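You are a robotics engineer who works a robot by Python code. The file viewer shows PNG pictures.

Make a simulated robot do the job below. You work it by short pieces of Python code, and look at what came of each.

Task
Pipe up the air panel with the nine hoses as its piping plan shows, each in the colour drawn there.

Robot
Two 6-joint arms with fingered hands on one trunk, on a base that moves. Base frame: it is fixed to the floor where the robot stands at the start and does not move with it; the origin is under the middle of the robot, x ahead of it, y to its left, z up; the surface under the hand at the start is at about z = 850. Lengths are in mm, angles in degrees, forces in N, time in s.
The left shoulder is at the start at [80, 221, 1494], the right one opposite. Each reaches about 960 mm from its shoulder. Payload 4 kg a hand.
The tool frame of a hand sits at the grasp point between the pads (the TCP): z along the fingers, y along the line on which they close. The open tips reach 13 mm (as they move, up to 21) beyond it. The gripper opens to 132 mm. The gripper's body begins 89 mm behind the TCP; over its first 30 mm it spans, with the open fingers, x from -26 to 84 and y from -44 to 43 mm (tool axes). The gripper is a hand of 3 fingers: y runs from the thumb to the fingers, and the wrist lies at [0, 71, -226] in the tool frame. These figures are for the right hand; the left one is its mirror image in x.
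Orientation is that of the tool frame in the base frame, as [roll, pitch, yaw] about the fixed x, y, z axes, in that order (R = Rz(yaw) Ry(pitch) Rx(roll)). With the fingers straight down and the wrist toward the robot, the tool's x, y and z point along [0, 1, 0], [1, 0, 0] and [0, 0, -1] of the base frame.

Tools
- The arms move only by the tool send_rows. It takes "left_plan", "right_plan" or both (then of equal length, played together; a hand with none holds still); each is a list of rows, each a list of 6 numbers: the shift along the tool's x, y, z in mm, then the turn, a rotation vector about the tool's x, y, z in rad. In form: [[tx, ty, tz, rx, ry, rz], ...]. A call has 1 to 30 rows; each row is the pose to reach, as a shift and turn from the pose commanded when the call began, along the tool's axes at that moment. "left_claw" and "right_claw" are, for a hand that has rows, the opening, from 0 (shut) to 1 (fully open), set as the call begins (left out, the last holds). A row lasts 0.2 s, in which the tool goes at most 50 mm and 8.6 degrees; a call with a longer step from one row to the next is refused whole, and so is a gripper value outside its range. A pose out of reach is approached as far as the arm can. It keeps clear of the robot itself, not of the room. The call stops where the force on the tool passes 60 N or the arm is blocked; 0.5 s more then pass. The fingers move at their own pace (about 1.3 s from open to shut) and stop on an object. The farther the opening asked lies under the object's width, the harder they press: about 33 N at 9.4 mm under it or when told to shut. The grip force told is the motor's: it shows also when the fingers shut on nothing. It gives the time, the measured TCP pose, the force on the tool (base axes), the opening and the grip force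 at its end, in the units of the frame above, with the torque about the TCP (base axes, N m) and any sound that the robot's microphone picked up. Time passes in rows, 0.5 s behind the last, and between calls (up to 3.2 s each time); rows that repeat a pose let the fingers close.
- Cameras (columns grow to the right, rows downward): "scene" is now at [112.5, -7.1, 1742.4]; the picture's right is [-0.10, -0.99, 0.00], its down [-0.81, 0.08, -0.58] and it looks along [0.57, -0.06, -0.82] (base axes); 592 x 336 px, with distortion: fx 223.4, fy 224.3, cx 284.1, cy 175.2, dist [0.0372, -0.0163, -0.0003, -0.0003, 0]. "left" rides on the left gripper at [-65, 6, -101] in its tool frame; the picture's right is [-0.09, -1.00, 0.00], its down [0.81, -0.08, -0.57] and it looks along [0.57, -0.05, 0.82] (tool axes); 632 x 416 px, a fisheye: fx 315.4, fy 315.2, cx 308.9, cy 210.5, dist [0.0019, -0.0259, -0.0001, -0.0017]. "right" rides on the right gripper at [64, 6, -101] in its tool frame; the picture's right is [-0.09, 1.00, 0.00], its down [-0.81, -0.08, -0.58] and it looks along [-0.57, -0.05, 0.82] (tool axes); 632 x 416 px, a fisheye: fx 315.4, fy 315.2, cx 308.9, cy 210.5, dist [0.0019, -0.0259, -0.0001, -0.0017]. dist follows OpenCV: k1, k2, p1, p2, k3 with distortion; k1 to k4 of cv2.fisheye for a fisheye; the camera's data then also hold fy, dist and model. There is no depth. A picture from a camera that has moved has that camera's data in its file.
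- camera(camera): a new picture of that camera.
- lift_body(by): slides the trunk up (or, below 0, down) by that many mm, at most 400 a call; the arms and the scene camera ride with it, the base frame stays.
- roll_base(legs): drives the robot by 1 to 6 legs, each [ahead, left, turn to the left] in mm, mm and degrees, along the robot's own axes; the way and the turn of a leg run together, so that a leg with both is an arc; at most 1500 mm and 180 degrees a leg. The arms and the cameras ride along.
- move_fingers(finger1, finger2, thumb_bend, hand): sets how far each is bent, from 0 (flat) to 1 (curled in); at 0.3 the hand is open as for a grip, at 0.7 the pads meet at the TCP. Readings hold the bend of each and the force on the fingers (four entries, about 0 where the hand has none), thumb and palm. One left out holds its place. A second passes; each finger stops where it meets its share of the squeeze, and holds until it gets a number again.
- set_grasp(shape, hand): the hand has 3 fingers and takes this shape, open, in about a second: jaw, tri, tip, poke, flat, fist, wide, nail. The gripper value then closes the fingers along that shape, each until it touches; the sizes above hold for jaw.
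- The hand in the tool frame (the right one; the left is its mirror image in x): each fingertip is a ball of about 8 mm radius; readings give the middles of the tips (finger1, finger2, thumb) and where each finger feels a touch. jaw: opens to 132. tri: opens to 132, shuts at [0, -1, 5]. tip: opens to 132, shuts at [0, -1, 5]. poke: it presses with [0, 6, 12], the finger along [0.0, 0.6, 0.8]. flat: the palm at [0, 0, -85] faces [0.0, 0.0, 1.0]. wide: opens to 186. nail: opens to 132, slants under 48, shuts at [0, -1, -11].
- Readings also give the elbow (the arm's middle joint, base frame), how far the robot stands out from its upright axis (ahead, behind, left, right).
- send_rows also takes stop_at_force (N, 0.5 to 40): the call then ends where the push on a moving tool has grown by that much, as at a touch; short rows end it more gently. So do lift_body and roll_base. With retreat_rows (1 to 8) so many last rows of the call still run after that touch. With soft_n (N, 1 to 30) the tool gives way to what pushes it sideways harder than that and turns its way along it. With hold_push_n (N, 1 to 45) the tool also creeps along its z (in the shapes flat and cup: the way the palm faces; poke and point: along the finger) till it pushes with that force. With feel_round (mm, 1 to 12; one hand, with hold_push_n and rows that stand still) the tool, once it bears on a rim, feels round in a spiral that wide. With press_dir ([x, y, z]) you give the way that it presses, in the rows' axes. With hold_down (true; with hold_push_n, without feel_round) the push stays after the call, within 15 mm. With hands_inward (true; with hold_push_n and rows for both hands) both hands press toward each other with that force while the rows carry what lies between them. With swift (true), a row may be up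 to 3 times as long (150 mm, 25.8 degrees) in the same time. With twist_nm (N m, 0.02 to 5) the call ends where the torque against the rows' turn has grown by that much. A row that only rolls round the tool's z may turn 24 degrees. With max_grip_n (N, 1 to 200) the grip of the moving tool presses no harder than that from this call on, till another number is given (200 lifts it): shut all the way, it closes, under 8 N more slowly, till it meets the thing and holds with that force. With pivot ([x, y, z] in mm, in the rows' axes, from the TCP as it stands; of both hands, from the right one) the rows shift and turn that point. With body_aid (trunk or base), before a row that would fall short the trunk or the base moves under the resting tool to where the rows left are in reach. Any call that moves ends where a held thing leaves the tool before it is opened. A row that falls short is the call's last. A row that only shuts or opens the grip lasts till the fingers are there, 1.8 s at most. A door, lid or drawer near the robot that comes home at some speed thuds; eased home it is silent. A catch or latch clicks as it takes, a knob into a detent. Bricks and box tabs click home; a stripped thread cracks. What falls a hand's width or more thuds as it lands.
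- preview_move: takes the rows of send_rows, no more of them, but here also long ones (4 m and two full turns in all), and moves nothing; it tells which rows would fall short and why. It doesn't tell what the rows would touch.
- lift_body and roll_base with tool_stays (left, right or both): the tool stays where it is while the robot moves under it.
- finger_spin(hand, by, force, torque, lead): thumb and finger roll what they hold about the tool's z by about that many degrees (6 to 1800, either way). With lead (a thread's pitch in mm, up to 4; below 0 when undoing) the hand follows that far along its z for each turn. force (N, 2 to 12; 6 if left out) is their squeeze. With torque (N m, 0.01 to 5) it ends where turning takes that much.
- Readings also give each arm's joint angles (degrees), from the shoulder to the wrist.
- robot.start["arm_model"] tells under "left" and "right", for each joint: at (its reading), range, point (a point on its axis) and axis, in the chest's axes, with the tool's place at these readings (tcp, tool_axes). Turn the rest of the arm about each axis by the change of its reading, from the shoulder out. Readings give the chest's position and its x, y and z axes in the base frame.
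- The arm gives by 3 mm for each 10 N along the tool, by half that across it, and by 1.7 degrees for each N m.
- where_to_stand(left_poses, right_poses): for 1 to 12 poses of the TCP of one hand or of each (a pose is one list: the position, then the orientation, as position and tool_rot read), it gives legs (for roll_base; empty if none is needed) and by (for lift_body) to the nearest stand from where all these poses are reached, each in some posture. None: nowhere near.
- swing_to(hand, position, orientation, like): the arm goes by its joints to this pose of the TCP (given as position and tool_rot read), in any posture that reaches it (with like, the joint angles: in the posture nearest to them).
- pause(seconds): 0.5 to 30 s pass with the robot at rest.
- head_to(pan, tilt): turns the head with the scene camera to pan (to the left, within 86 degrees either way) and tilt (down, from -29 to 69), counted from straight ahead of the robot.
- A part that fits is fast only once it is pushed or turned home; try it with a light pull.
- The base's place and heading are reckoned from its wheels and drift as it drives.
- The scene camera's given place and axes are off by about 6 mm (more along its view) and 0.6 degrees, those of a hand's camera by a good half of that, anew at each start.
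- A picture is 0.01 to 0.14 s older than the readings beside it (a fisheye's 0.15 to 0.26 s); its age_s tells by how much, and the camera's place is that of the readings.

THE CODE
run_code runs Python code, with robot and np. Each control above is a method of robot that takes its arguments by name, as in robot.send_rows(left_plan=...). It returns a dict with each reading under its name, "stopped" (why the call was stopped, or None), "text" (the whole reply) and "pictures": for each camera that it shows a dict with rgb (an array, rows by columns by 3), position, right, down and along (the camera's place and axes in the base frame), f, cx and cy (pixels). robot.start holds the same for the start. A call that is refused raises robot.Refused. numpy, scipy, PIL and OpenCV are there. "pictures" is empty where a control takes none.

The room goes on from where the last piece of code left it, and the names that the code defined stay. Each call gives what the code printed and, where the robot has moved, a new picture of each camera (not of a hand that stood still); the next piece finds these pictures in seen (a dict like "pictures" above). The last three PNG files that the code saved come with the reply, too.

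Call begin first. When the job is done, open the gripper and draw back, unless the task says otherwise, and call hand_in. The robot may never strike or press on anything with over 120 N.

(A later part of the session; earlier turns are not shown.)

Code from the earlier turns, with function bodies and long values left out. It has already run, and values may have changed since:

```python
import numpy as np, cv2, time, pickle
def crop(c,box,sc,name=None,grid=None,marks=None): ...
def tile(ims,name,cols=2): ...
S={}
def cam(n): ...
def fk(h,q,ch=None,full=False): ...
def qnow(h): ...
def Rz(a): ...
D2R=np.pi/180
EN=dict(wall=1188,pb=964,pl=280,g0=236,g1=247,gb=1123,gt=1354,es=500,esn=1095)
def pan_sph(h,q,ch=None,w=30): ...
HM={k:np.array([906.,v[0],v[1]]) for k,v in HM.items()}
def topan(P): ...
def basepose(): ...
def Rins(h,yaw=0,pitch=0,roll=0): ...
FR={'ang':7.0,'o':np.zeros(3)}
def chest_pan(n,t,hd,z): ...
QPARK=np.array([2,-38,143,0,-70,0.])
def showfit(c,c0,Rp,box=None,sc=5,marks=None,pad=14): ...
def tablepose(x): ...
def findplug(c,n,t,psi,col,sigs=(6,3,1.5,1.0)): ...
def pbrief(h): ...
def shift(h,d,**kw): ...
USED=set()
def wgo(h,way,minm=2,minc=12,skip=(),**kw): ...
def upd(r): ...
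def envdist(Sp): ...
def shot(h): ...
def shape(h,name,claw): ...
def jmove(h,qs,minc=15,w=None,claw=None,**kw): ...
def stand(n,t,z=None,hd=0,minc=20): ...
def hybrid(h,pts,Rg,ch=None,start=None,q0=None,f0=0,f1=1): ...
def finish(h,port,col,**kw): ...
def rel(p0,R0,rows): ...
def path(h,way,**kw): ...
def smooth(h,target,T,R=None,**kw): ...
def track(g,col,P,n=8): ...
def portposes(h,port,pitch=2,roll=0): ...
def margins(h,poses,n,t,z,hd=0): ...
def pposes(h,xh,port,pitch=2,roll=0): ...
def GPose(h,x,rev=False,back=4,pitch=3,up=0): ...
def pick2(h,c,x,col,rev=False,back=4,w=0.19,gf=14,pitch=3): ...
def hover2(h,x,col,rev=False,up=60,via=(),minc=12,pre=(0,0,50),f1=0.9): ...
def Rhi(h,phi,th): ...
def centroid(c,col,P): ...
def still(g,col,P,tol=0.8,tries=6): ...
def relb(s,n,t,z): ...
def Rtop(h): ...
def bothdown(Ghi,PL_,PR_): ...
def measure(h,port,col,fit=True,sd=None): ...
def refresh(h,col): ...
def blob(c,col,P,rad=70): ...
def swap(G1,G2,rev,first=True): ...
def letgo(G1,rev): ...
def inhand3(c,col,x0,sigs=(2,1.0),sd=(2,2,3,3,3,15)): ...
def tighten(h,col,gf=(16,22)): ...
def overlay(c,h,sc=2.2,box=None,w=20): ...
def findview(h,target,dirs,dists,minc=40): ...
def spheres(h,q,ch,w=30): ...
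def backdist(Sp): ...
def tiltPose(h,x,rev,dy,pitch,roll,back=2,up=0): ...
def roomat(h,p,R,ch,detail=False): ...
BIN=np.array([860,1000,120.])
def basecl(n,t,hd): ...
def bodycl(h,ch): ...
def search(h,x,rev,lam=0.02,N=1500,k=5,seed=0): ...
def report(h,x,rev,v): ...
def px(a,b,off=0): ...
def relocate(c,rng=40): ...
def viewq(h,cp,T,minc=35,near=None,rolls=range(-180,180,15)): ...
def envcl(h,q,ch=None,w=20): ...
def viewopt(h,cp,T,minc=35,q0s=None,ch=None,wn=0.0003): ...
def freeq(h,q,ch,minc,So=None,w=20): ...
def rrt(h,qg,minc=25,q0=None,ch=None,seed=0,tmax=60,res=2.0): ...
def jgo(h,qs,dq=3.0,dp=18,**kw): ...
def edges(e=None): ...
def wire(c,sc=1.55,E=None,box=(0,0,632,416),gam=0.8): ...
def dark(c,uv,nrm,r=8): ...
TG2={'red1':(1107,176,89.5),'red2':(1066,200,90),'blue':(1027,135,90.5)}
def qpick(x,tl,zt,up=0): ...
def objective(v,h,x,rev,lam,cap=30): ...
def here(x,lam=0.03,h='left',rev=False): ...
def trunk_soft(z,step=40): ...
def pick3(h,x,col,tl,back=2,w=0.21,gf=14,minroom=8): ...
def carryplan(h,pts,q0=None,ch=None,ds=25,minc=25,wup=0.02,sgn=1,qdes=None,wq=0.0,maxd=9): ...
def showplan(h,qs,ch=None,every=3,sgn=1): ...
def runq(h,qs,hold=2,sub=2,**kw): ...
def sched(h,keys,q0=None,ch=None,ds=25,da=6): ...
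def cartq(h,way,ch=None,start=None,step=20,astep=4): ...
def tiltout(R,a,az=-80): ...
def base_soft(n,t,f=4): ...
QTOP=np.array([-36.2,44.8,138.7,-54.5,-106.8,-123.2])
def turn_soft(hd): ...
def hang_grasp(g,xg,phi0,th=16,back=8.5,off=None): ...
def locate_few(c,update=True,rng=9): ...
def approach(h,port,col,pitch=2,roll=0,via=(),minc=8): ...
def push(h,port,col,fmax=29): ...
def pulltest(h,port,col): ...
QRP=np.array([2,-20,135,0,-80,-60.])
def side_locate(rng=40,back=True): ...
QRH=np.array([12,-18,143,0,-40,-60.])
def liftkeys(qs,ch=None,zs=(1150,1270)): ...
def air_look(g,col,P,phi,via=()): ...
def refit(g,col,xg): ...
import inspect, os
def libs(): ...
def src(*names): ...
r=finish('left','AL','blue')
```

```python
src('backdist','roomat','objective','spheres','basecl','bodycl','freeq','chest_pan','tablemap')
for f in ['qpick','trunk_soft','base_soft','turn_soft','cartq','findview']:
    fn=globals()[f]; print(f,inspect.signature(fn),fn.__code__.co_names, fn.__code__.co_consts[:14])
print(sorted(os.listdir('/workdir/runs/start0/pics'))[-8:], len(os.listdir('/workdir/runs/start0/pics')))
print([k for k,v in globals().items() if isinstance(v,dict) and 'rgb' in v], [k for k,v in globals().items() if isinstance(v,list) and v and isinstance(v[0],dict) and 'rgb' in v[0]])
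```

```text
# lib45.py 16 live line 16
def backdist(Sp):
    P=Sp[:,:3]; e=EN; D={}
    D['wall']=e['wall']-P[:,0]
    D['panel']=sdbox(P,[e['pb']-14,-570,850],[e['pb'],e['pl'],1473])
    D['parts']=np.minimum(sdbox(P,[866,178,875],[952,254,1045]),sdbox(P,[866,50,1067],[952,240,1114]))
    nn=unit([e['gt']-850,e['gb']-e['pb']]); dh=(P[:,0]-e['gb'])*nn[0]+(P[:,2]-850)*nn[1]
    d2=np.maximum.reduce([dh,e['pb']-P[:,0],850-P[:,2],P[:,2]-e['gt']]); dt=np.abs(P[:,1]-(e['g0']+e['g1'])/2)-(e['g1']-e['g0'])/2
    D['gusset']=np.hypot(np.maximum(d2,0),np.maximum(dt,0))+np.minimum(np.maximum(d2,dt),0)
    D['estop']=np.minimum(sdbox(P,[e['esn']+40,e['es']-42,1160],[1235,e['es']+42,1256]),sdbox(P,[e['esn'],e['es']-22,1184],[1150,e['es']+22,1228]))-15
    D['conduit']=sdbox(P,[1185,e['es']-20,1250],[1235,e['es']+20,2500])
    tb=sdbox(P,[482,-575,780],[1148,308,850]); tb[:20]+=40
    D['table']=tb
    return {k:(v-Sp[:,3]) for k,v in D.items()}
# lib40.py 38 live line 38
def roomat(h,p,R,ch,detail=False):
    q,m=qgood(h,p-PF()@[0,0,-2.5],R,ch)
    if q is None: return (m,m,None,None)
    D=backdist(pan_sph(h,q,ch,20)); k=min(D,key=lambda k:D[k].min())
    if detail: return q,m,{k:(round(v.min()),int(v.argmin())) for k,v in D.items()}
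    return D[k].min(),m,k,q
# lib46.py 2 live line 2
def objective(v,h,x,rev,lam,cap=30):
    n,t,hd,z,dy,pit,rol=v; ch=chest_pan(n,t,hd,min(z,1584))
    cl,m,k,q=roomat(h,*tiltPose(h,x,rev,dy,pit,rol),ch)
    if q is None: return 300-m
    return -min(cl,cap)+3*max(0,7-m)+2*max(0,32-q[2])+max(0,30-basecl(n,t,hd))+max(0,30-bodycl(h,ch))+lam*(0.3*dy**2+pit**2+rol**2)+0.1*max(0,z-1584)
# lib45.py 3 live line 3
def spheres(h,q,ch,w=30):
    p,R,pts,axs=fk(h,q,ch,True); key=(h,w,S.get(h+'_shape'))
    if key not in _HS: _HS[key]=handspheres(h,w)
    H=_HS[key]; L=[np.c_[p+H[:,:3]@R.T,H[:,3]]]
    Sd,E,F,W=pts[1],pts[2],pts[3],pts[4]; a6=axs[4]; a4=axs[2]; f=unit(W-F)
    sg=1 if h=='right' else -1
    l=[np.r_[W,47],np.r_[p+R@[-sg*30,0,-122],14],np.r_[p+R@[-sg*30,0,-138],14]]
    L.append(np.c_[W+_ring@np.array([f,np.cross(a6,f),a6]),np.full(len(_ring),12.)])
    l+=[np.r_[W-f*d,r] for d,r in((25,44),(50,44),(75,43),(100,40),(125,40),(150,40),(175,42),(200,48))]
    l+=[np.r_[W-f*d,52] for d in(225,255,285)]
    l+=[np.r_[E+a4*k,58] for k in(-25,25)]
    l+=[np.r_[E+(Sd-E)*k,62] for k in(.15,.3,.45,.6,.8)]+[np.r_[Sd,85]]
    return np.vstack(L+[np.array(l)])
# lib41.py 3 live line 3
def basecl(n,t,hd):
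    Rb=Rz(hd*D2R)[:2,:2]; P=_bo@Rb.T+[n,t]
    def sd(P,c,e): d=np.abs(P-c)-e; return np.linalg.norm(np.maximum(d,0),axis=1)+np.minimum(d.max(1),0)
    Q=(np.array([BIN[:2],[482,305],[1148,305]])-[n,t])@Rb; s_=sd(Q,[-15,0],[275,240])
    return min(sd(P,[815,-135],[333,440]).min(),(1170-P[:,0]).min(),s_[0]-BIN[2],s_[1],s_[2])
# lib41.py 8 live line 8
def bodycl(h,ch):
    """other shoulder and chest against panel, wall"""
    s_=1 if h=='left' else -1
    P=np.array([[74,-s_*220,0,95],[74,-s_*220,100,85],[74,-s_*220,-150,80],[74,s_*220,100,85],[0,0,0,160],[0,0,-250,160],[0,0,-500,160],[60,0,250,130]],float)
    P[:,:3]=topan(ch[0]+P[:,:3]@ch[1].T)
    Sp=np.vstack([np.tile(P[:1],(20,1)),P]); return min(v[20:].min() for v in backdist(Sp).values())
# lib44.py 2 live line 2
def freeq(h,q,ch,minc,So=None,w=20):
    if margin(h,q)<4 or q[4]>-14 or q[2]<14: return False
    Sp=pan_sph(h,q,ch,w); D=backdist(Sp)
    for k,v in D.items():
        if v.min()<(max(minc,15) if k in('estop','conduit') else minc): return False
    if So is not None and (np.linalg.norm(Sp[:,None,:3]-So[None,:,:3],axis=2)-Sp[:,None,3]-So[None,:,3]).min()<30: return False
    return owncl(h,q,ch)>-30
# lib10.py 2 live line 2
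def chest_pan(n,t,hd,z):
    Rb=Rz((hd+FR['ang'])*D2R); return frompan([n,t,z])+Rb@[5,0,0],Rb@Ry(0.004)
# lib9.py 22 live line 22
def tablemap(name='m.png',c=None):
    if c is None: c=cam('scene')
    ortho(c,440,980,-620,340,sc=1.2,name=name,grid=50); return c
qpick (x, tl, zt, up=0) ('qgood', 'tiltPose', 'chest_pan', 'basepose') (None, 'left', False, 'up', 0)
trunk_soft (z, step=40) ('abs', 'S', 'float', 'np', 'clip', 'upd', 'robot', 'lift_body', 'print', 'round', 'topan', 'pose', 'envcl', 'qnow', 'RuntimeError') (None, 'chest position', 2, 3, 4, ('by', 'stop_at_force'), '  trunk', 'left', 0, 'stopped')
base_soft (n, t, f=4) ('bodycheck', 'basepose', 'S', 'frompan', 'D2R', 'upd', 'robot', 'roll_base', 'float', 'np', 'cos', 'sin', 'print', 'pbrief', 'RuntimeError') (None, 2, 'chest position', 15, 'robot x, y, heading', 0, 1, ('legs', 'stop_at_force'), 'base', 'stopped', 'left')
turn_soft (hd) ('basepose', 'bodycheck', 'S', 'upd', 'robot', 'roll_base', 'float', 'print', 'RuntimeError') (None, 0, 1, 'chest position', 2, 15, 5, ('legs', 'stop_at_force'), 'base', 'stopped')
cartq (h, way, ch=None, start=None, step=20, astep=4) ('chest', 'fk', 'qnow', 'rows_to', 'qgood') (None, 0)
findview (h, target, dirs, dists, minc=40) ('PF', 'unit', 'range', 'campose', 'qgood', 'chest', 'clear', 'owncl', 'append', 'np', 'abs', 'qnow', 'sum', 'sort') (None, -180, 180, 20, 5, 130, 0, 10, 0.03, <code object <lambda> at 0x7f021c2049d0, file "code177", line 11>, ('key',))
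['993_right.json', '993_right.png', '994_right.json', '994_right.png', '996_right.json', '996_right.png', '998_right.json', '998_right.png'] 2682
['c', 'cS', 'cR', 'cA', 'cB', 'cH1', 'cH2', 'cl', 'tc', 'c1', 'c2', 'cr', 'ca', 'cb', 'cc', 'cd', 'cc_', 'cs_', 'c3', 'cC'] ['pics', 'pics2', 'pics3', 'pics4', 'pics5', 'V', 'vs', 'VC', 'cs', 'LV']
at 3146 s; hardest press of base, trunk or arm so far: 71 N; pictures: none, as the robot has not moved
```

```python
import json
from PIL import Image
D_='/workdir/runs/start0/pics/'
L=[]
for f in os.listdir(D_):
    if f.endswith('.json'):
        j=json.load(open(D_+f)); i=int(f.split('_')[0])
        if 'position' in j:
            P=topan(np.array(j['position']))
            if P[0]>960 or P[1]>450: L.append((i,f,np.round(P)))
L.sort(key=lambda x:x[0])
for x in L[-60:]: print(x)
print(EN,BIN)
```

```text
(1464, '1464_right.json', array([ 637.,  545., 1216.]))
(1464, '1464_scene.json', array([ 405.,  696., 1827.]))
(1464, '1464_left.json', array([ 620.,  870., 1219.]))
(1470, '1470_scene.json', array([ 374.,  602., 1827.]))
(1470, '1470_left.json', array([ 630.,  506., 1217.]))
(1478, '1478_scene.json', array([ 593.,  613., 1827.]))
(1478, '1478_left.json', array([ 844.,  503., 1218.]))
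(1482, '1482_left.json', array([ 987.,  481., 1047.]))
(1486, '1486_left.json', array([1071.,  436.,  993.]))
(1487, '1487_left.json', array([1071.,  436.,  993.]))
(1487, '1487_scene.json', array([ 594.,  611., 1827.]))
(1495, '1495_left.json', array([1038.,  402., 1349.]))
(1499, '1499_left.json', array([1064.,  322., 1253.]))
(1500, '1500_scene.json', array([ 595.,  611., 1826.]))
(1500, '1500_left.json', array([1064.,  322., 1253.]))
(1504, '1504_left.json', array([1127.,  412., 1432.]))
(1506, '1506_scene.json', array([ 594.,  611., 1827.]))
(1506, '1506_left.json', array([1048.,  406., 1425.]))
(1509, '1509_scene.json', array([ 594.,  613., 1827.]))
(1509, '1509_left.json', array([1048.,  406., 1425.]))
(1514, '1514_left.json', array([1117.,  144., 1168.]))
(1515, '1515_left.json', array([1117.,  144., 1168.]))
(1515, '1515_scene.json', array([ 595.,  611., 1826.]))
(1521, '1521_left.json', array([1115.,  144.,  995.]))
(1522, '1522_left.json', array([1115.,  144.,  995.]))
(1522, '1522_scene.json', array([ 595.,  611., 1653.]))
(1525, '1525_left.json', array([1117.,  144.,  980.]))
(1527, '1527_left.json', array([1116.,  146.,  976.]))
(1534, '1534_left.json', array([1120.,  144.,  965.]))
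(1535, '1535_left.json', array([1120.,  144.,  965.]))
(1535, '1535_scene.json', array([ 595.,  611., 1611.]))
(1539, '1539_left.json', array([1120.,  145., 1186.]))
(1539, '1539_scene.json', array([ 595.,  611., 1832.]))
(1542, '1542_left.json', array([1114.,  194., 1379.]))
(1547, '1547_left.json', array([1073.,  335., 1610.]))
(1547, '1547_scene.json', array([ 594.,  611., 1832.]))
(1551, '1551_scene.json', array([ 611.,  617., 1839.]))
(1551, '1551_left.json', array([1062.,  449., 1599.]))
(1554, '1554_left.json', array([ 725.,  467., 1597.]))
(1554, '1554_scene.json', array([ 274.,  637., 1839.]))
(1790, '1790_scene.json', array([ 428.,  607., 1824.]))
(1790, '1790_left.json', array([ 689.,  510., 1217.]))
(1798, '1798_scene.json', array([ 632.,  598., 1824.]))
(1798, '1798_left.json', array([ 890.,  494., 1216.]))
(1806, '1806_left.json', array([1088.,  127., 1160.]))
(1807, '1807_left.json', array([1088.,  127., 1160.]))
(1807, '1807_scene.json', array([ 634.,  595., 1824.]))
(1813, '1813_left.json', array([1089.,  128.,  982.]))
(1817, '1817_scene.json', array([ 634.,  595., 1607.]))
(1817, '1817_left.json', array([1086.,  127.,  966.]))
(1818, '1818_left.json', array([1086.,  127.,  966.]))
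(1820, '1820_left.json', array([1083.,  134.,  964.]))
(1827, '1827_left.json', array([1083.,  133.,  951.]))
(1828, '1828_left.json', array([1083.,  133.,  951.]))
(1828, '1828_scene.json', array([ 634.,  595., 1607.]))
(1833, '1833_scene.json', array([ 634.,  594., 1831.]))
(1833, '1833_left.json', array([1083.,  133., 1177.]))
(1836, '1836_left.json', array([1108.,  165., 1373.]))
(1847, '1847_scene.json', array([ 173.,  637., 1831.]))
(1851, '1851_scene.json', array([ 174.,  636., 1831.]))
{'wall': 1228, 'pb': 964, 'pl': 280, 'g0': 241, 'g1': 248, 'gb': 1123, 'gt': 1354, 'es': 500, 'esn': 1100} [ 865. 1003.  122.]
at 3146 s; hardest press of base, trunk or arm so far: 71 N; pictures: none, as the robot has not moved
```

View /workdir/runs/start0/pics/1833_left.png

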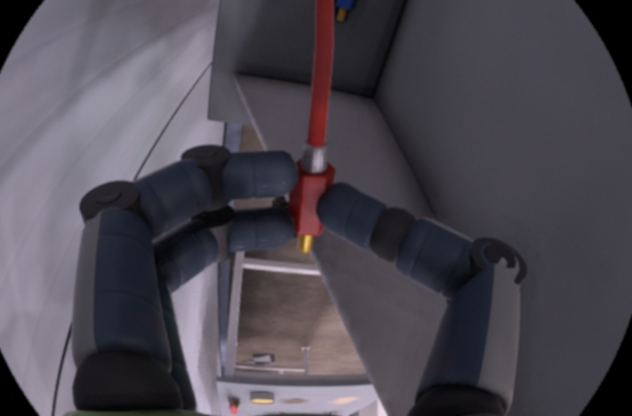

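View /workdir/runs/start0/pics/1817_left.png

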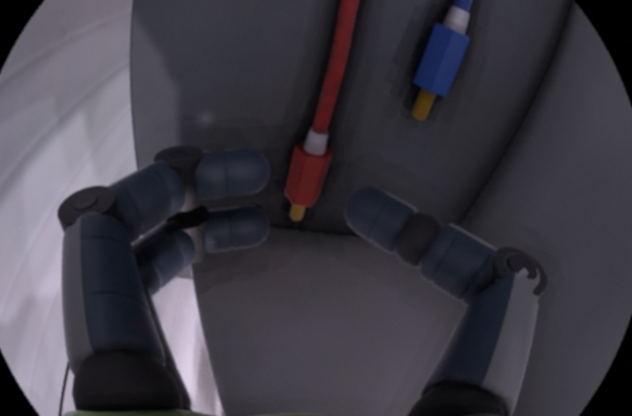

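View /workdir/runs/start0/pics/1836_left.png

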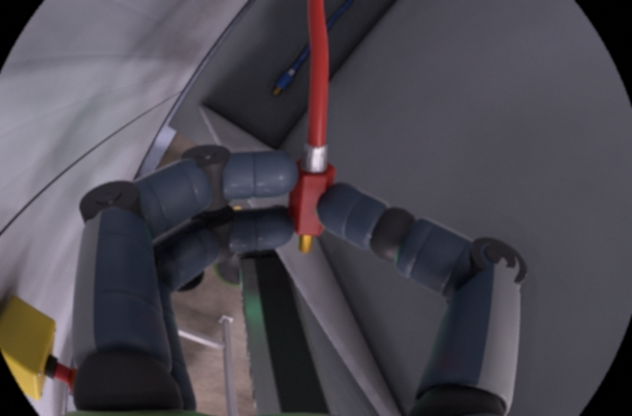

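View /workdir/runs/start0/pics/1817_scene.png

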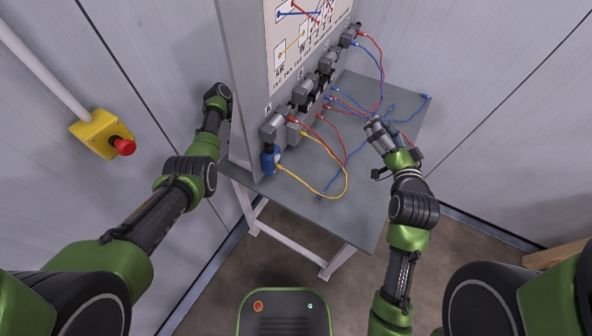

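```python
shape('left','nail',0.21)
x=np.array([1027.5,136.5,90.5])
import time; t0=time.time()
for lam in (0.01,0.03):
    for c,v in search('left',x,False,lam=lam,N=1200,k=4)[:3]: print(lam,round(c,1),report('left',x,False,v))
print(time.time()-t0)
src('handspheres')
```

```text
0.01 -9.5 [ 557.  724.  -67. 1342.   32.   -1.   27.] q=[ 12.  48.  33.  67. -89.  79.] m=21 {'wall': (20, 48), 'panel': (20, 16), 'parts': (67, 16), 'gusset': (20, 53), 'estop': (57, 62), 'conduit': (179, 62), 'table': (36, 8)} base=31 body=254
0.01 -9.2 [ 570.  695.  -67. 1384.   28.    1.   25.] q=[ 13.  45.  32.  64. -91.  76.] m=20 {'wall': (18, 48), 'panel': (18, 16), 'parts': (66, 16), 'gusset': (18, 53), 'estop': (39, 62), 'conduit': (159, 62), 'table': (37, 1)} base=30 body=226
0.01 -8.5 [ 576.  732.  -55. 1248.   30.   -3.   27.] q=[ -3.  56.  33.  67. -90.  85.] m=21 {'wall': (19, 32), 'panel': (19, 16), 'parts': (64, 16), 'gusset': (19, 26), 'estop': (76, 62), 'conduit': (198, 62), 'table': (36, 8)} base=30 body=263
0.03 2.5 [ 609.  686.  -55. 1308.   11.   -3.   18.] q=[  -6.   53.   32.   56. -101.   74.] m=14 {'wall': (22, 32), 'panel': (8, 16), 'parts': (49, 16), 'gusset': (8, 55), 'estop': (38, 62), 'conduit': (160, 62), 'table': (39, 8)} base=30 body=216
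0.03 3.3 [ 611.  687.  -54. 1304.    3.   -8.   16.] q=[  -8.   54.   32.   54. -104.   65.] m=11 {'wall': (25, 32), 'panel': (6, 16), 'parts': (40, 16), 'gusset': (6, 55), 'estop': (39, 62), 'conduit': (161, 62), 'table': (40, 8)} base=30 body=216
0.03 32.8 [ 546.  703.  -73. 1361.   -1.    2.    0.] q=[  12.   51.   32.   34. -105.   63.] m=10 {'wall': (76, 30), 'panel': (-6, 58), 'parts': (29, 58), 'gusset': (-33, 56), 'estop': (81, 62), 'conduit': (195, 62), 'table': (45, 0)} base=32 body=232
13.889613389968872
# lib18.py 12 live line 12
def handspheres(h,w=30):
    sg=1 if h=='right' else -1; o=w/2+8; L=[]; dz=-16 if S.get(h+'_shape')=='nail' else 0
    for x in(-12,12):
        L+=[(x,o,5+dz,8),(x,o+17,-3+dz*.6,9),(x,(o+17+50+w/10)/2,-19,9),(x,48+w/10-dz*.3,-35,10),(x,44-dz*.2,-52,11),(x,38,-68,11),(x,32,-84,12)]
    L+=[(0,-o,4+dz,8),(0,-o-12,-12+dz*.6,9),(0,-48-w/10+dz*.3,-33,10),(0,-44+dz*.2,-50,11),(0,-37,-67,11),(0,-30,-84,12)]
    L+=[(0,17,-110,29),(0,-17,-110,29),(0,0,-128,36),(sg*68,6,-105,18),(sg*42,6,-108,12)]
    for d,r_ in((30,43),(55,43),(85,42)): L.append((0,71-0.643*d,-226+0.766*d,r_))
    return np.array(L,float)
at 3150 s; hardest press of base, trunk or arm so far: 71 N; pictures: scene
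```

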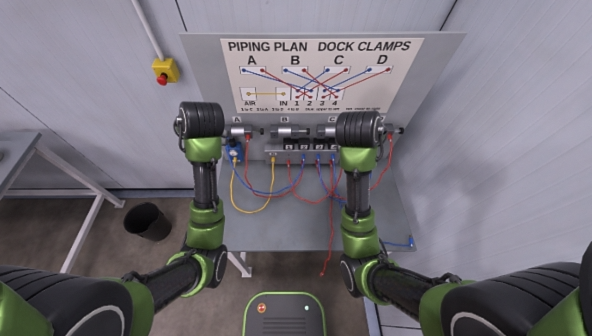

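```python
from scipy.optimize import minimize
xA=np.array([1027.5,136.5,90.5])
def objA(v):
    n,t,hd,z,dy,pit,rol=v; ch=chest_pan(n,t,hd,min(z,1584))
    cl,m,k,q=roomat('left',*tiltPose('left',xA,False,dy,pit,rol),ch)
    if q is None: return 300-m
    return -min(cl,22)+3*max(0,7-m)+2*max(0,32-q[2])+max(0,30-basecl(n,t,hd))+max(0,30-bodycl('left',ch))+0.002*dy**2+0.02*pit**2+0.012*rol**2
def joint(u,xB):
    return objA(u[:7])+objective(np.r_[u[:3],u[7:11]],'left',xB,False,0.05,cap=22)
for xB in (np.array([1085,180,85.]),np.array([1100,175,85.]),np.array([1075,195,85.])):
    best=None
    for u0 in (np.array([570,700,-64,1350,28,0,22,1380,5,0,3.]),np.array([600,690,-55,1300,25,0,22,1350,5,0,3.])):
        u=u0
        for rep in range(3):
            o=minimize(joint,u,args=(xB,),method='Nelder-Mead',options=dict(initial_simplex=np.vstack([u,u+np.diag([15,15,5,30,6,4,4,30,5,3,3.])]),maxfev=1200,xatol=.5,fatol=.05)); u=o.x
        if best is None or o.fun<best[0]: best=(o.fun,u)
    u=best[1]; print(xB,round(best[0],1)); print(' A',report('left',xA,False,u[:7])); print(' B',report('left',xB,False,np.r_[u[:3],u[7:]]))
```

```text
[1085.  180.   85.] -28.2
 A [ 601.  691.  -56. 1340.   30.    4.   23.] q=[ -2.  49.  33.  63. -89.  86.] m=21 {'wall': (19, 32), 'panel': (18, 16), 'parts': (69, 16), 'gusset': (18, 53), 'estop': (35, 62), 'conduit': (157, 62), 'table': (37, 1)} base=31 body=221
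 B [ 601.  691.  -56. 1347.    4.   -1.    0.] q=[  -4.   52.   32.   35. -104.   62.] m=11 {'wall': (18, 30), 'panel': (56, 16), 'parts': (68, 16), 'gusset': (18, 54), 'estop': (24, 62), 'conduit': (145, 62), 'table': (45, 7)} base=31 body=221
[1100.  175.   85.] -30.4
 A [ 605.  688.  -55. 1365.   35.    3.   25.] q=[ -4.  47.  32.  66. -83.  84.] m=20 {'wall': (22, 48), 'panel': (22, 16), 'parts': (72, 16), 'gusset': (22, 53), 'estop': (30, 62), 'conduit': (152, 62), 'table': (37, 1)} base=32 body=218
 B [ 605.  688.  -55. 1359.    6.   -2.   -4.] q=[ -6.  52.  32.  33. -99.  61.] m=16 {'wall': (20, 30), 'panel': (69, 16), 'parts': (81, 16), 'gusset': (20, 54), 'estop': (21, 62), 'conduit': (140, 62), 'table': (46, 14)} base=32 body=218
[1075.  195.   85.] -24.8
 A [ 607.  689.  -54. 1360.   35.    3.   25.] q=[ -5.  46.  34.  66. -83.  85.] m=22 {'wall': (22, 32), 'panel': (22, 16), 'parts': (72, 17), 'gusset': (22, 53), 'estop': (34, 62), 'conduit': (156, 62), 'table': (37, 1)} base=31 body=219
 B [ 607.  689.  -54. 1327.    9.    6.    2.] q=[  -7.   54.   32.   37. -108.   72.] m=7 {'wall': (19, 30), 'panel': (47, 16), 'parts': (59, 16), 'gusset': (16, 49), 'estop': (26, 62), 'conduit': (148, 62), 'table': (44, 1)} base=31 body=219
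at 3150 s; hardest press of base, trunk or arm so far: 71 N; pictures: none, as the robot has not moved
```

```python
src('relocate','pnp','detect','moved','locate','locate_few','seatpose')
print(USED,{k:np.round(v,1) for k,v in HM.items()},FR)
```

```text
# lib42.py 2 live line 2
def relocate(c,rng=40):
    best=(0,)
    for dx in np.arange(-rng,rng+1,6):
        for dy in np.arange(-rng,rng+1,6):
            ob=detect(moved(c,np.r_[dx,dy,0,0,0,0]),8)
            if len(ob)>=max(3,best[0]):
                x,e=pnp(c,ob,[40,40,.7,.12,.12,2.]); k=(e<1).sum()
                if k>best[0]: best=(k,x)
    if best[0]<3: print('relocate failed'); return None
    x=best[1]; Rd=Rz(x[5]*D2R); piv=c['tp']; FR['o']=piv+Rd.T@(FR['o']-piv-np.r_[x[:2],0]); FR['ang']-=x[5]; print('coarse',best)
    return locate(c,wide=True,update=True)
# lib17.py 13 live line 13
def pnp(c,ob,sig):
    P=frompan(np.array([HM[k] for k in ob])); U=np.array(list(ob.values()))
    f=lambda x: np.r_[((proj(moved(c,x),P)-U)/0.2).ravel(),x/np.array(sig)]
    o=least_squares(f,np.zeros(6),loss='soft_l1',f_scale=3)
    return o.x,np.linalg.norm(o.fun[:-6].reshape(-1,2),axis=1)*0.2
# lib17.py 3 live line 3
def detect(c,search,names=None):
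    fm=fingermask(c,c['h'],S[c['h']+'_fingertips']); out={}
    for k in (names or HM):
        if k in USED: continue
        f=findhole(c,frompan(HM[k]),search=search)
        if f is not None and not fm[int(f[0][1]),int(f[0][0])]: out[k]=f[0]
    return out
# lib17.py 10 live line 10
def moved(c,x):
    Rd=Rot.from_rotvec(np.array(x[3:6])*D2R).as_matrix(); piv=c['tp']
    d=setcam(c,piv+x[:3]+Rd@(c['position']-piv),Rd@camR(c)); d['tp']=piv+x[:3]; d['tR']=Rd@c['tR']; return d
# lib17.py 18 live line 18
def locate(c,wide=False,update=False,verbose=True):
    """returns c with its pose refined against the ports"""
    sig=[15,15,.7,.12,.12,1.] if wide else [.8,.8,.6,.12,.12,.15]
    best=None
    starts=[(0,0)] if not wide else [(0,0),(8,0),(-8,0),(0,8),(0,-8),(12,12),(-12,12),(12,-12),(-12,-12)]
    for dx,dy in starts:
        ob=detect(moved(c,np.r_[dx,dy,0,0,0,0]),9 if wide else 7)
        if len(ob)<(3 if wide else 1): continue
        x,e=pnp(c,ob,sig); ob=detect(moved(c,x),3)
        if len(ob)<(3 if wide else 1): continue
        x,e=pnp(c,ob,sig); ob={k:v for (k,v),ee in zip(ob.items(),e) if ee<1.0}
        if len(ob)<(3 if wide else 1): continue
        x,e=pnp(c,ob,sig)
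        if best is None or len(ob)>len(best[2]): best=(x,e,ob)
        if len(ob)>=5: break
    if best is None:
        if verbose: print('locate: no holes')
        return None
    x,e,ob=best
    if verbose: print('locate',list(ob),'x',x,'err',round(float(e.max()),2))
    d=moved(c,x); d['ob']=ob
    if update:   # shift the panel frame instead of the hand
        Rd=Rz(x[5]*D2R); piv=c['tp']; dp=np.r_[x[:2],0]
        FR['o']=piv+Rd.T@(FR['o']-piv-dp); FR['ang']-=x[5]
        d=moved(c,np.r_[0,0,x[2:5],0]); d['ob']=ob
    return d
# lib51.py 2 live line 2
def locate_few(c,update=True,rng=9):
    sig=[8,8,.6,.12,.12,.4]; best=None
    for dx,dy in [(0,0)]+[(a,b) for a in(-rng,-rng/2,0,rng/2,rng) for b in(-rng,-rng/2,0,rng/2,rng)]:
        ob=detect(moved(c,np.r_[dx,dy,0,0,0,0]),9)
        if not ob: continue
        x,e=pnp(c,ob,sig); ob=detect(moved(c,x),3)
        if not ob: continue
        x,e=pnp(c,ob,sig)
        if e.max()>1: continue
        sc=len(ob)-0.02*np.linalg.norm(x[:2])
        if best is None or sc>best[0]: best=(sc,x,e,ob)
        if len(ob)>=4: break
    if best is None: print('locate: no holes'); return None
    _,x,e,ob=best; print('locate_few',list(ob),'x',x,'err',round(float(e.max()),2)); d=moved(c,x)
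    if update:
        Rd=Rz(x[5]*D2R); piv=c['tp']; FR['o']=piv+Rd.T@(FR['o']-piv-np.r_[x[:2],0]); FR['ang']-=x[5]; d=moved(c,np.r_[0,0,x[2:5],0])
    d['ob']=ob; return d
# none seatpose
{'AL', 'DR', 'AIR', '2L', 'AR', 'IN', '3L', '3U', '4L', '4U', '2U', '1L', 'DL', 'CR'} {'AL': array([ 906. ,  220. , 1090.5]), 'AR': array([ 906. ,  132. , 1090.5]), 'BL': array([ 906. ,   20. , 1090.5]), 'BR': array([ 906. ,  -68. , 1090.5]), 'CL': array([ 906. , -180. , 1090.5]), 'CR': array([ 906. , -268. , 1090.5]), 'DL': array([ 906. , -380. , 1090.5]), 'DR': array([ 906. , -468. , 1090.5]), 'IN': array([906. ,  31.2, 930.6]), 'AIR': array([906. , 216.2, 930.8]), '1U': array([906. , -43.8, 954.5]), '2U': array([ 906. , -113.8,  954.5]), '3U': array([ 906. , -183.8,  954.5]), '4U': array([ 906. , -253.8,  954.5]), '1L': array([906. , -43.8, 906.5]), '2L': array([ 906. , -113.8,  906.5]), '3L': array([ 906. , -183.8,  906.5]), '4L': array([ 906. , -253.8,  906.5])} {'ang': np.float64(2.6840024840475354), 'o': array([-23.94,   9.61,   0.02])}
at 3150 s; hardest press of base, trunk or arm so far: 71 N; pictures: none, as the robot has not moved
```

```python
stand(0,0)
jmove('left',[QPARK],quiet=True); jmove('right',[QRP],quiet=True)
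shape('right','jaw',0.5)
print(pbrief('left'),pbrief('right'),S['chest position'],S['left_shape'] if 'left_shape' in S else None)
stand(0,670)
print(basepose())
```

```text
base None [ 8.02  1.61 -0.38]
left pan=[ 428.51  234.98 1179.98] F=[-0.06  0.9   0.4 ] w=28.0 g=0.1 stop=None right pan=[ 485.1  -155.3  1165.38] F=[-0.47  0.72  0.5 ] w=26.7 g=0.1 stop=None [-17.0, 12.4, 1575.6] nail
base None [ -4.88 670.15  -0.08]
[ -4.88 670.15  -0.08]
at 3165 s; hardest press of base, trunk or arm so far: 71 N; pictures: scene, right, left
```

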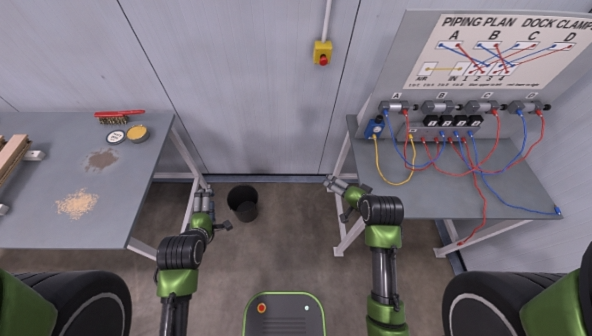

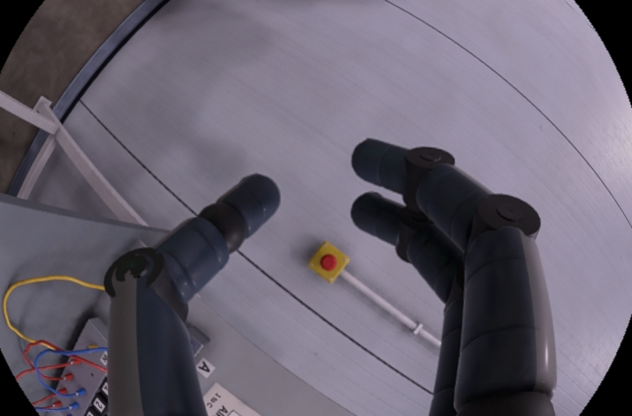

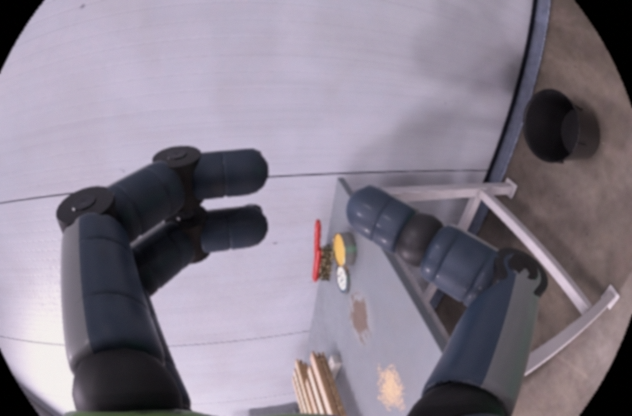

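```python
stand(380,680)
stand(380,680,hd=-55.5)
side_locate()
print(basepose())
```

```text
base None [381.76 676.95   0.02]
base None [378.8  677.99 -56.38]
coarse (np.int64(3), array([18.4 , 18.73, -0.11,  0.  , -0.02,  1.57]))
locate ['BL', 'BR', '1U'] x [ 0.48  0.42 -0.22  0.01 -0.   -0.14] err 0.07
right pan=[ 696.66   55.19 1140.28] F=[ 0.3  -0.01  0.6 ] w=26.7 g=0.1 stop=None [382.67 688.63 -54.96] 111.11232655648399
[382.67 688.63 -54.96]
at 3179 s; hardest press of base, trunk or arm so far: 71 N; pictures: scene, right, left, a.png
```

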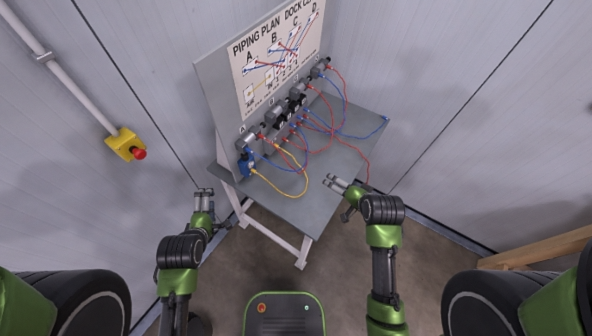

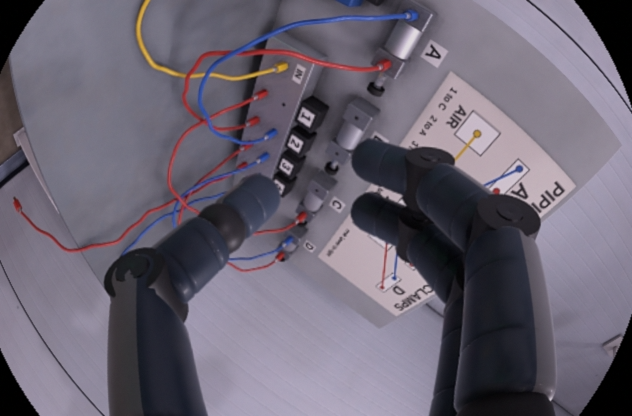

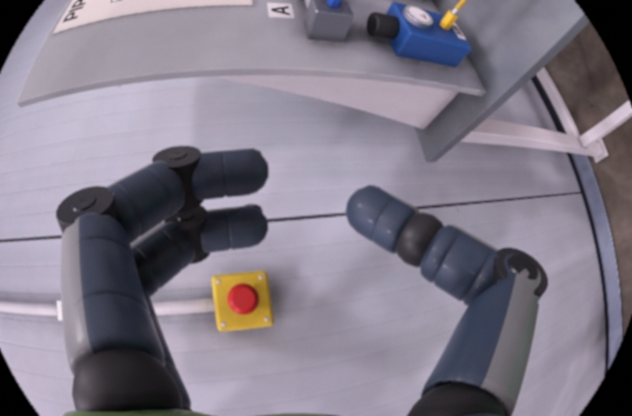

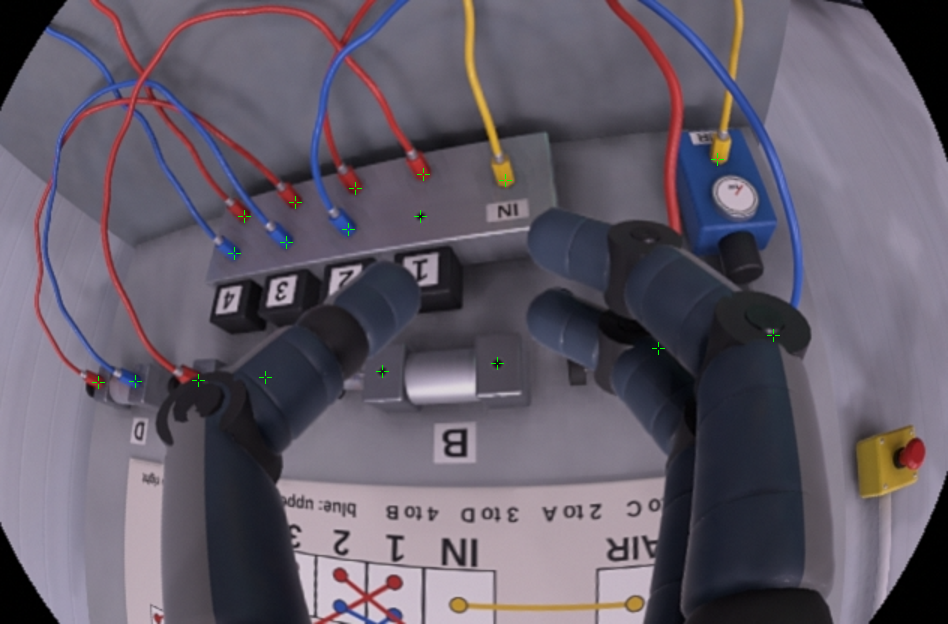

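```python
shift('right',[0,0,0],claw=0.6,hold=5,quiet=True)
stand(600,690,hd=-55.5)
side_locate(18,back=False)
print(basepose())
```

```text
base stopped in leg 1: the robot was blocked (the scanner: something stands in the base's way); the commanded pose is now the measured one [577.48 686.75 -54.86]
Traceback (most recent call last):
  File "code275", line 2, in <module>
    stand(600,690,hd=-55.5)
    ~~~~~^^^^^^^^^^^^^^^^^^
RuntimeError: base stopped
at 3187 s; hardest press of base, trunk or arm so far: 71 N; pictures: scene, right, left
```

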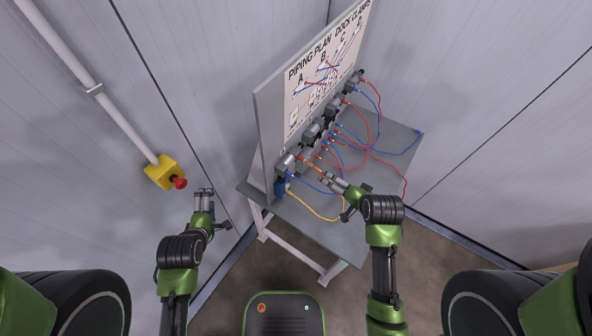

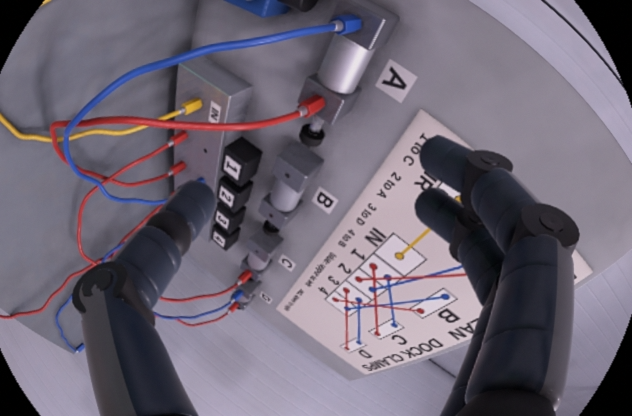

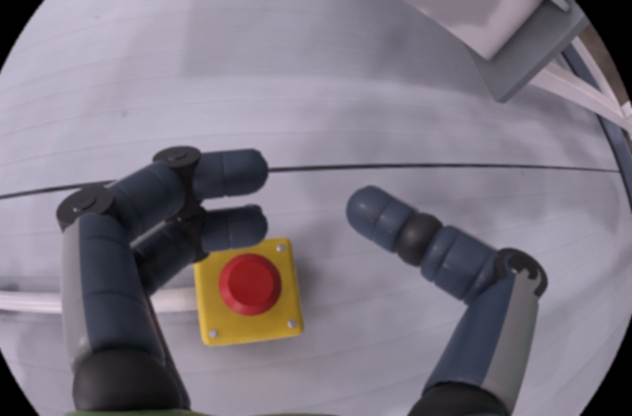

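```python
side_locate(24,back=False)
b=basepose(); Rb=Rz(b[2]*D2R)[:2,:2]
Q=(np.array([BIN[:2],[482,305],[1148,305]])-b[:2])@Rb; print('bin, corners in base axes',Q)
r=robot.head_to(pan=75,tilt=69); upd(r); c=cam('scene'); crop(c,[0,0,592,336],2,'b.png')
r=robot.head_to(pan=0,tilt=69); upd(r); c=cam('scene'); crop(c,[0,0,592,336],2,'c.png')
```

```text
coarse (np.int64(4), array([ 2.89, -0.09,  1.03, -0.1 , -0.12, -0.17]))
locate ['BL', 'BR', 'CL', '1U'] x [ 0.07  0.2   1.02 -0.1  -0.12 -0.06] err 0.2
right pan=[ 722.92   23.13 1147.98] F=[-0.5  -0.09 -0.2 ] w=79.4 g=0.1 stop=None [583.08 687.37 -55.08] 31.80294071135245
bin, corners in base axes [[ -97.45  411.83]
 [ 255.68 -301.75]
 [ 636.88  244.37]]
at 3194 s; hardest press of base, trunk or arm so far: 71 N; pictures: scene, right, a.png, b.png, c.png
```

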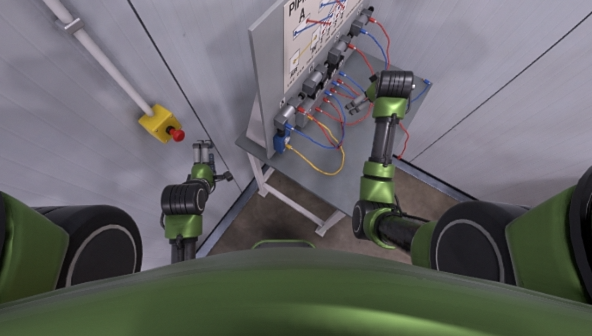

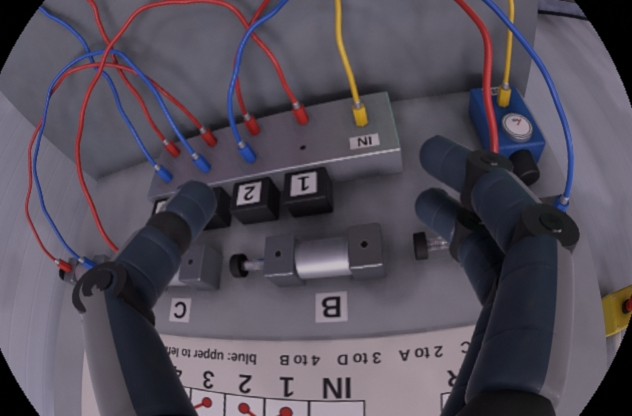

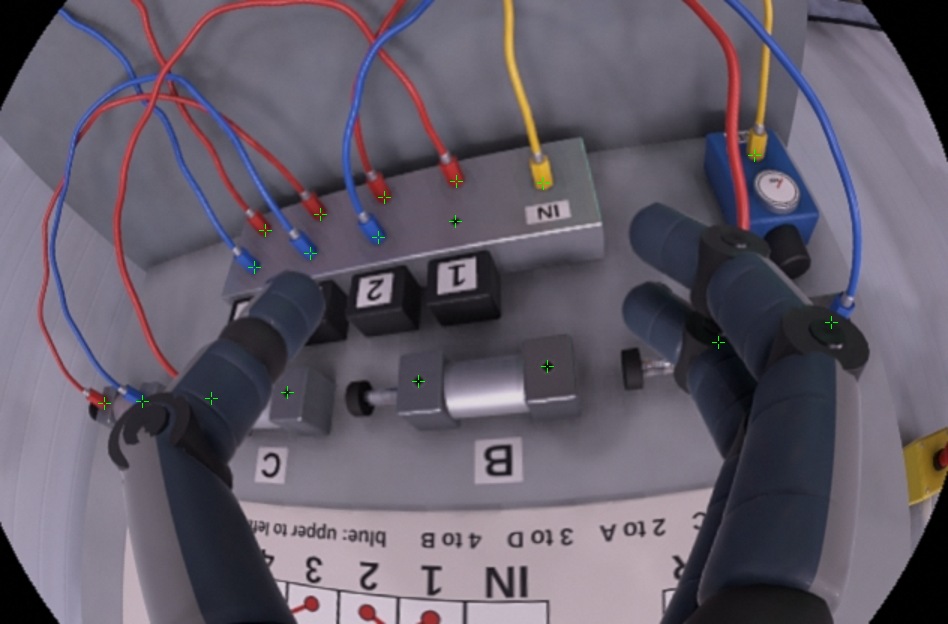

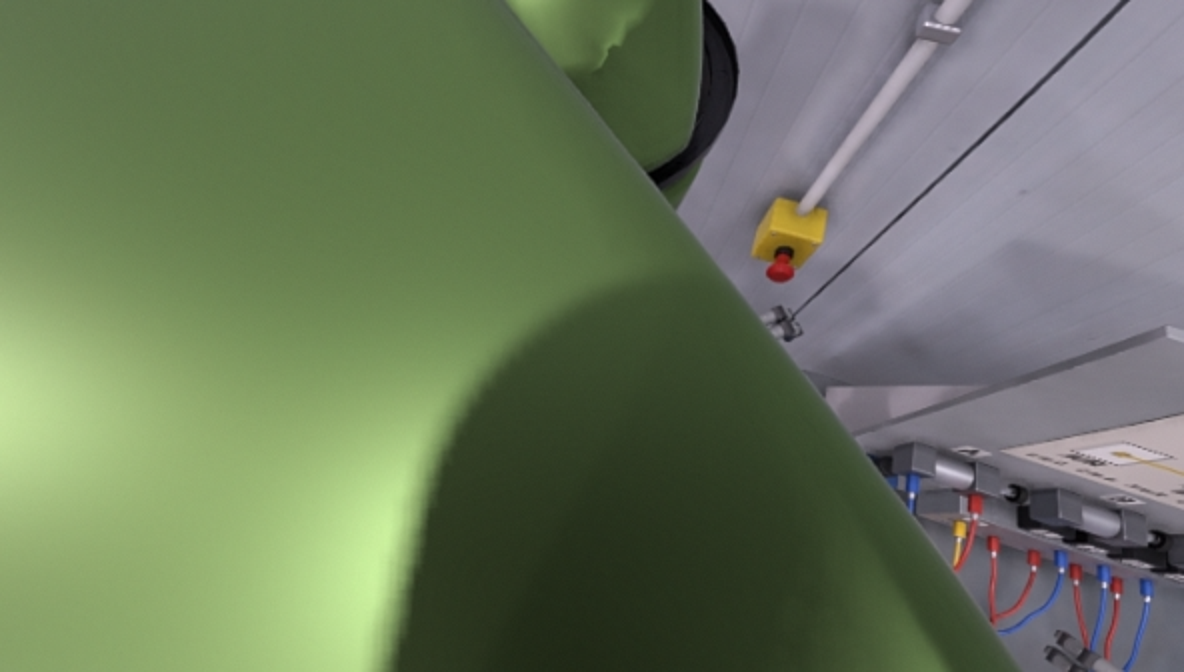

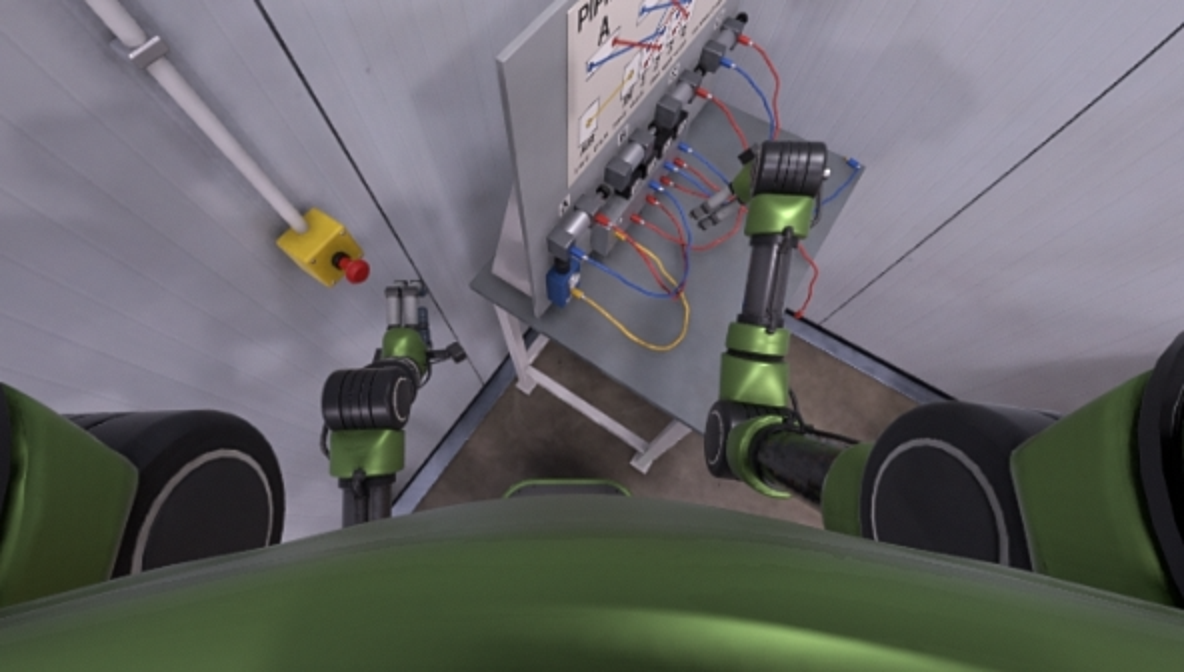

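```python
upd(robot.head_to(pan=0,tilt=58))
b=basepose()
def solveAB(b,xB):
    oA=min((minimize(lambda u:objA(np.r_[b,u]),u0,method='Nelder-Mead',options=dict(initial_simplex=np.vstack([u0,u0+np.diag([-30,6,4,4.])]))) for u0 in (np.array([1350,30,3,23.]),np.array([1280,30,0,23.]))),key=lambda o:o.fun)
    print(' A',report('left',xA,False,np.r_[b,oA.x]))
    uB=here(xB,0.05) if np.allclose(b,basepose()) else None
    if uB is None:
        f=lambda u:objective(np.r_[b,u],'left',xB,False,0.05,cap=22)
        o=min((minimize(f,u0,method='Nelder-Mead',options=dict(initial_simplex=np.vstack([u0,u0+np.diag([-30,6,4,4.])]))) for u0 in(np.array([1380,0,0,0.]),np.array([1320,10,0,0.]))),key=lambda o:o.fun); uB=o.x
        print(' B',report('left',xB,False,np.r_[b,uB]))
    return oA.x,uB
xB=np.array([1092,180,85.])
uA,uB=solveAB(b,xB)
hd=b[2]*D2R
solveAB(b+[15*np.cos(hd),15*np.sin(hd),0],xB)
```

```text
A [ 583.  687.  -55. 1352.   34.    1.   26.] q=[ -1.  48.  32.  67. -86.  82.] m=20 {'wall': (21, 48), 'panel': (21, 16), 'parts': (70, 16), 'gusset': (21, 53), 'estop': (43, 62), 'conduit': (165, 62), 'table': (36, 1)} base=32 body=217
  here: [ 583.  687.  -55. 1330.    6.   -1.   -1.] q=[  -3.   54.   32.   34. -105.   62.] m=10 {'wall': (17, 30), 'panel': (62, 16), 'parts': (74, 16), 'gusset': (17, 54), 'estop': (36, 62), 'conduit': (157, 62), 'table': (45, 7)} base=32 body=217
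 A [ 592.  675.  -55. 1380.   35.    2.   26.] q=[ -1.  45.  32.  67. -84.  81.] m=20 {'wall': (22, 48), 'panel': (22, 16), 'parts': (71, 17), 'gusset': (22, 53), 'estop': (35, 62), 'conduit': (155, 62), 'table': (36, 1)} base=20 body=206
 B [ 592.  675.  -55. 1365.    6.   -1.   -2.] q=[  -4.   51.   32.   34. -102.   60.] m=13 {'wall': (18, 30), 'panel': (62, 16), 'parts': (74, 16), 'gusset': (18, 54), 'estop': (27, 62), 'conduit': (145, 62), 'table': (45, 7)} base=20 body=205
at 3195 s; hardest press of base, trunk or arm so far: 71 N; pictures: scene
```

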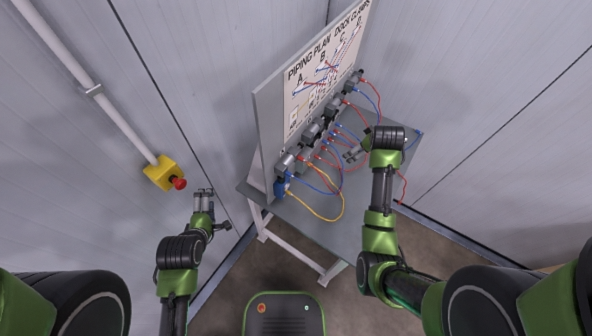

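```python
jmove('right',[QRH],quiet=True)
print(pbrief('right'))
chl=chest_pan(*basepose(),1330); Sp=pan_sph('right',qnow('right'),chl,80); print('right at low trunk',topan(fk('right',qnow('right'),chl)[0]),{k:round(v.min()) for k,v in envdist(Sp).items()}, 'max n',Sp[:,0].max())
ztB=uB[0]; tlB=tuple(uB[1:]); ztA=uA[0]; tlA=tuple(uA[1:])
qs=qpick(xB,tlB,ztB); print(qs)
qs=qs[0] if isinstance(qs,tuple) else qs
up=liftkeys(qs); showplan('left',up)
P_=rrt('left',up[-1]); print([np.round(q) for q in P_])
```

```text
right pan=[ 697.02  119.83 1396.28] F=[ 0.59 -0.32 -0.1 ] w=79.4 g=0.0 stop=None
right at low trunk [ 695.63  118.7  1151.27] {'wall': 496, 'panel': 218, 'parts': 150, 'gusset': 241, 'estop': 464, 'conduit': 525, 'table': 162, 'legs': 174} max n 723.0141963393966
[  -3.3    54.03   31.54   34.31 -104.03   61.79]
[1091.  176. 1114.] [  -3.   51.   41.   36. -106.   68.] fwd [-0.07  1.   -0.05] 23 wall
[1092.  167. 1167.] [  -3.   47.   58.   39. -107.   80.] fwd [-0.22  0.97 -0.13] 33 wall
[1092.  163. 1219.] [  -3.   45.   69.   42. -107.   88.] fwd [-0.31  0.93 -0.22] 38 wall
[1092.  159. 1271.] [  -2.   44.   78.   44. -106.   95.] fwd [-0.4   0.87 -0.3 ] 45 wall
least (np.float64(22.56422252069501), 'wall', 30) 10
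[array([ -0.,   6., 114.,  24., -86.,  44.]), array([  1.,  14., 102.,  27., -90.,  62.]), array([  -2.,   44.,   78.,   44., -106.,   95.])]
at 3199 s; hardest press of base, trunk or arm so far: 71 N; pictures: scene, right
```

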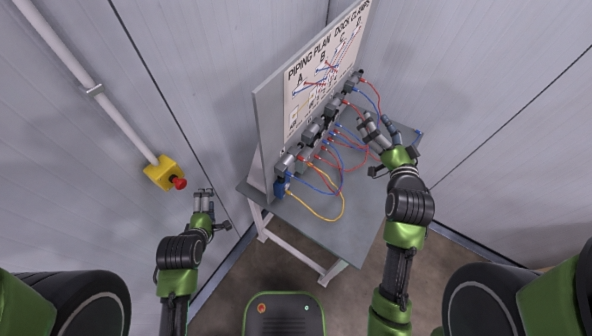

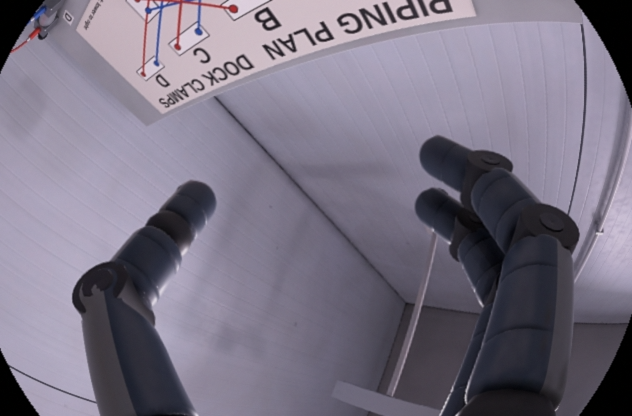

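```python
jgo('left',P_,stop_at_force=4)
runq('left',up[::-1][1:]+[qs],stop_at_force=4)
c=shot('left')
x1,e=findplug(c,*xA,'blue'); print(x1,e)
tile([showfit(c,*tablepose(x1),sc=4,pad=40)],'a.png',1)
```

```text
left pan=[1093.93  172.86 1095.88] F=[-0.3   0.11 -0.3 ] w=28.0 g=0.0 stop=None
[1024.31  137.14   90.92] 0.11121100406658721
at 3226 s; hardest press of base, trunk or arm so far: 71 N; pictures: scene, left, a.png
```

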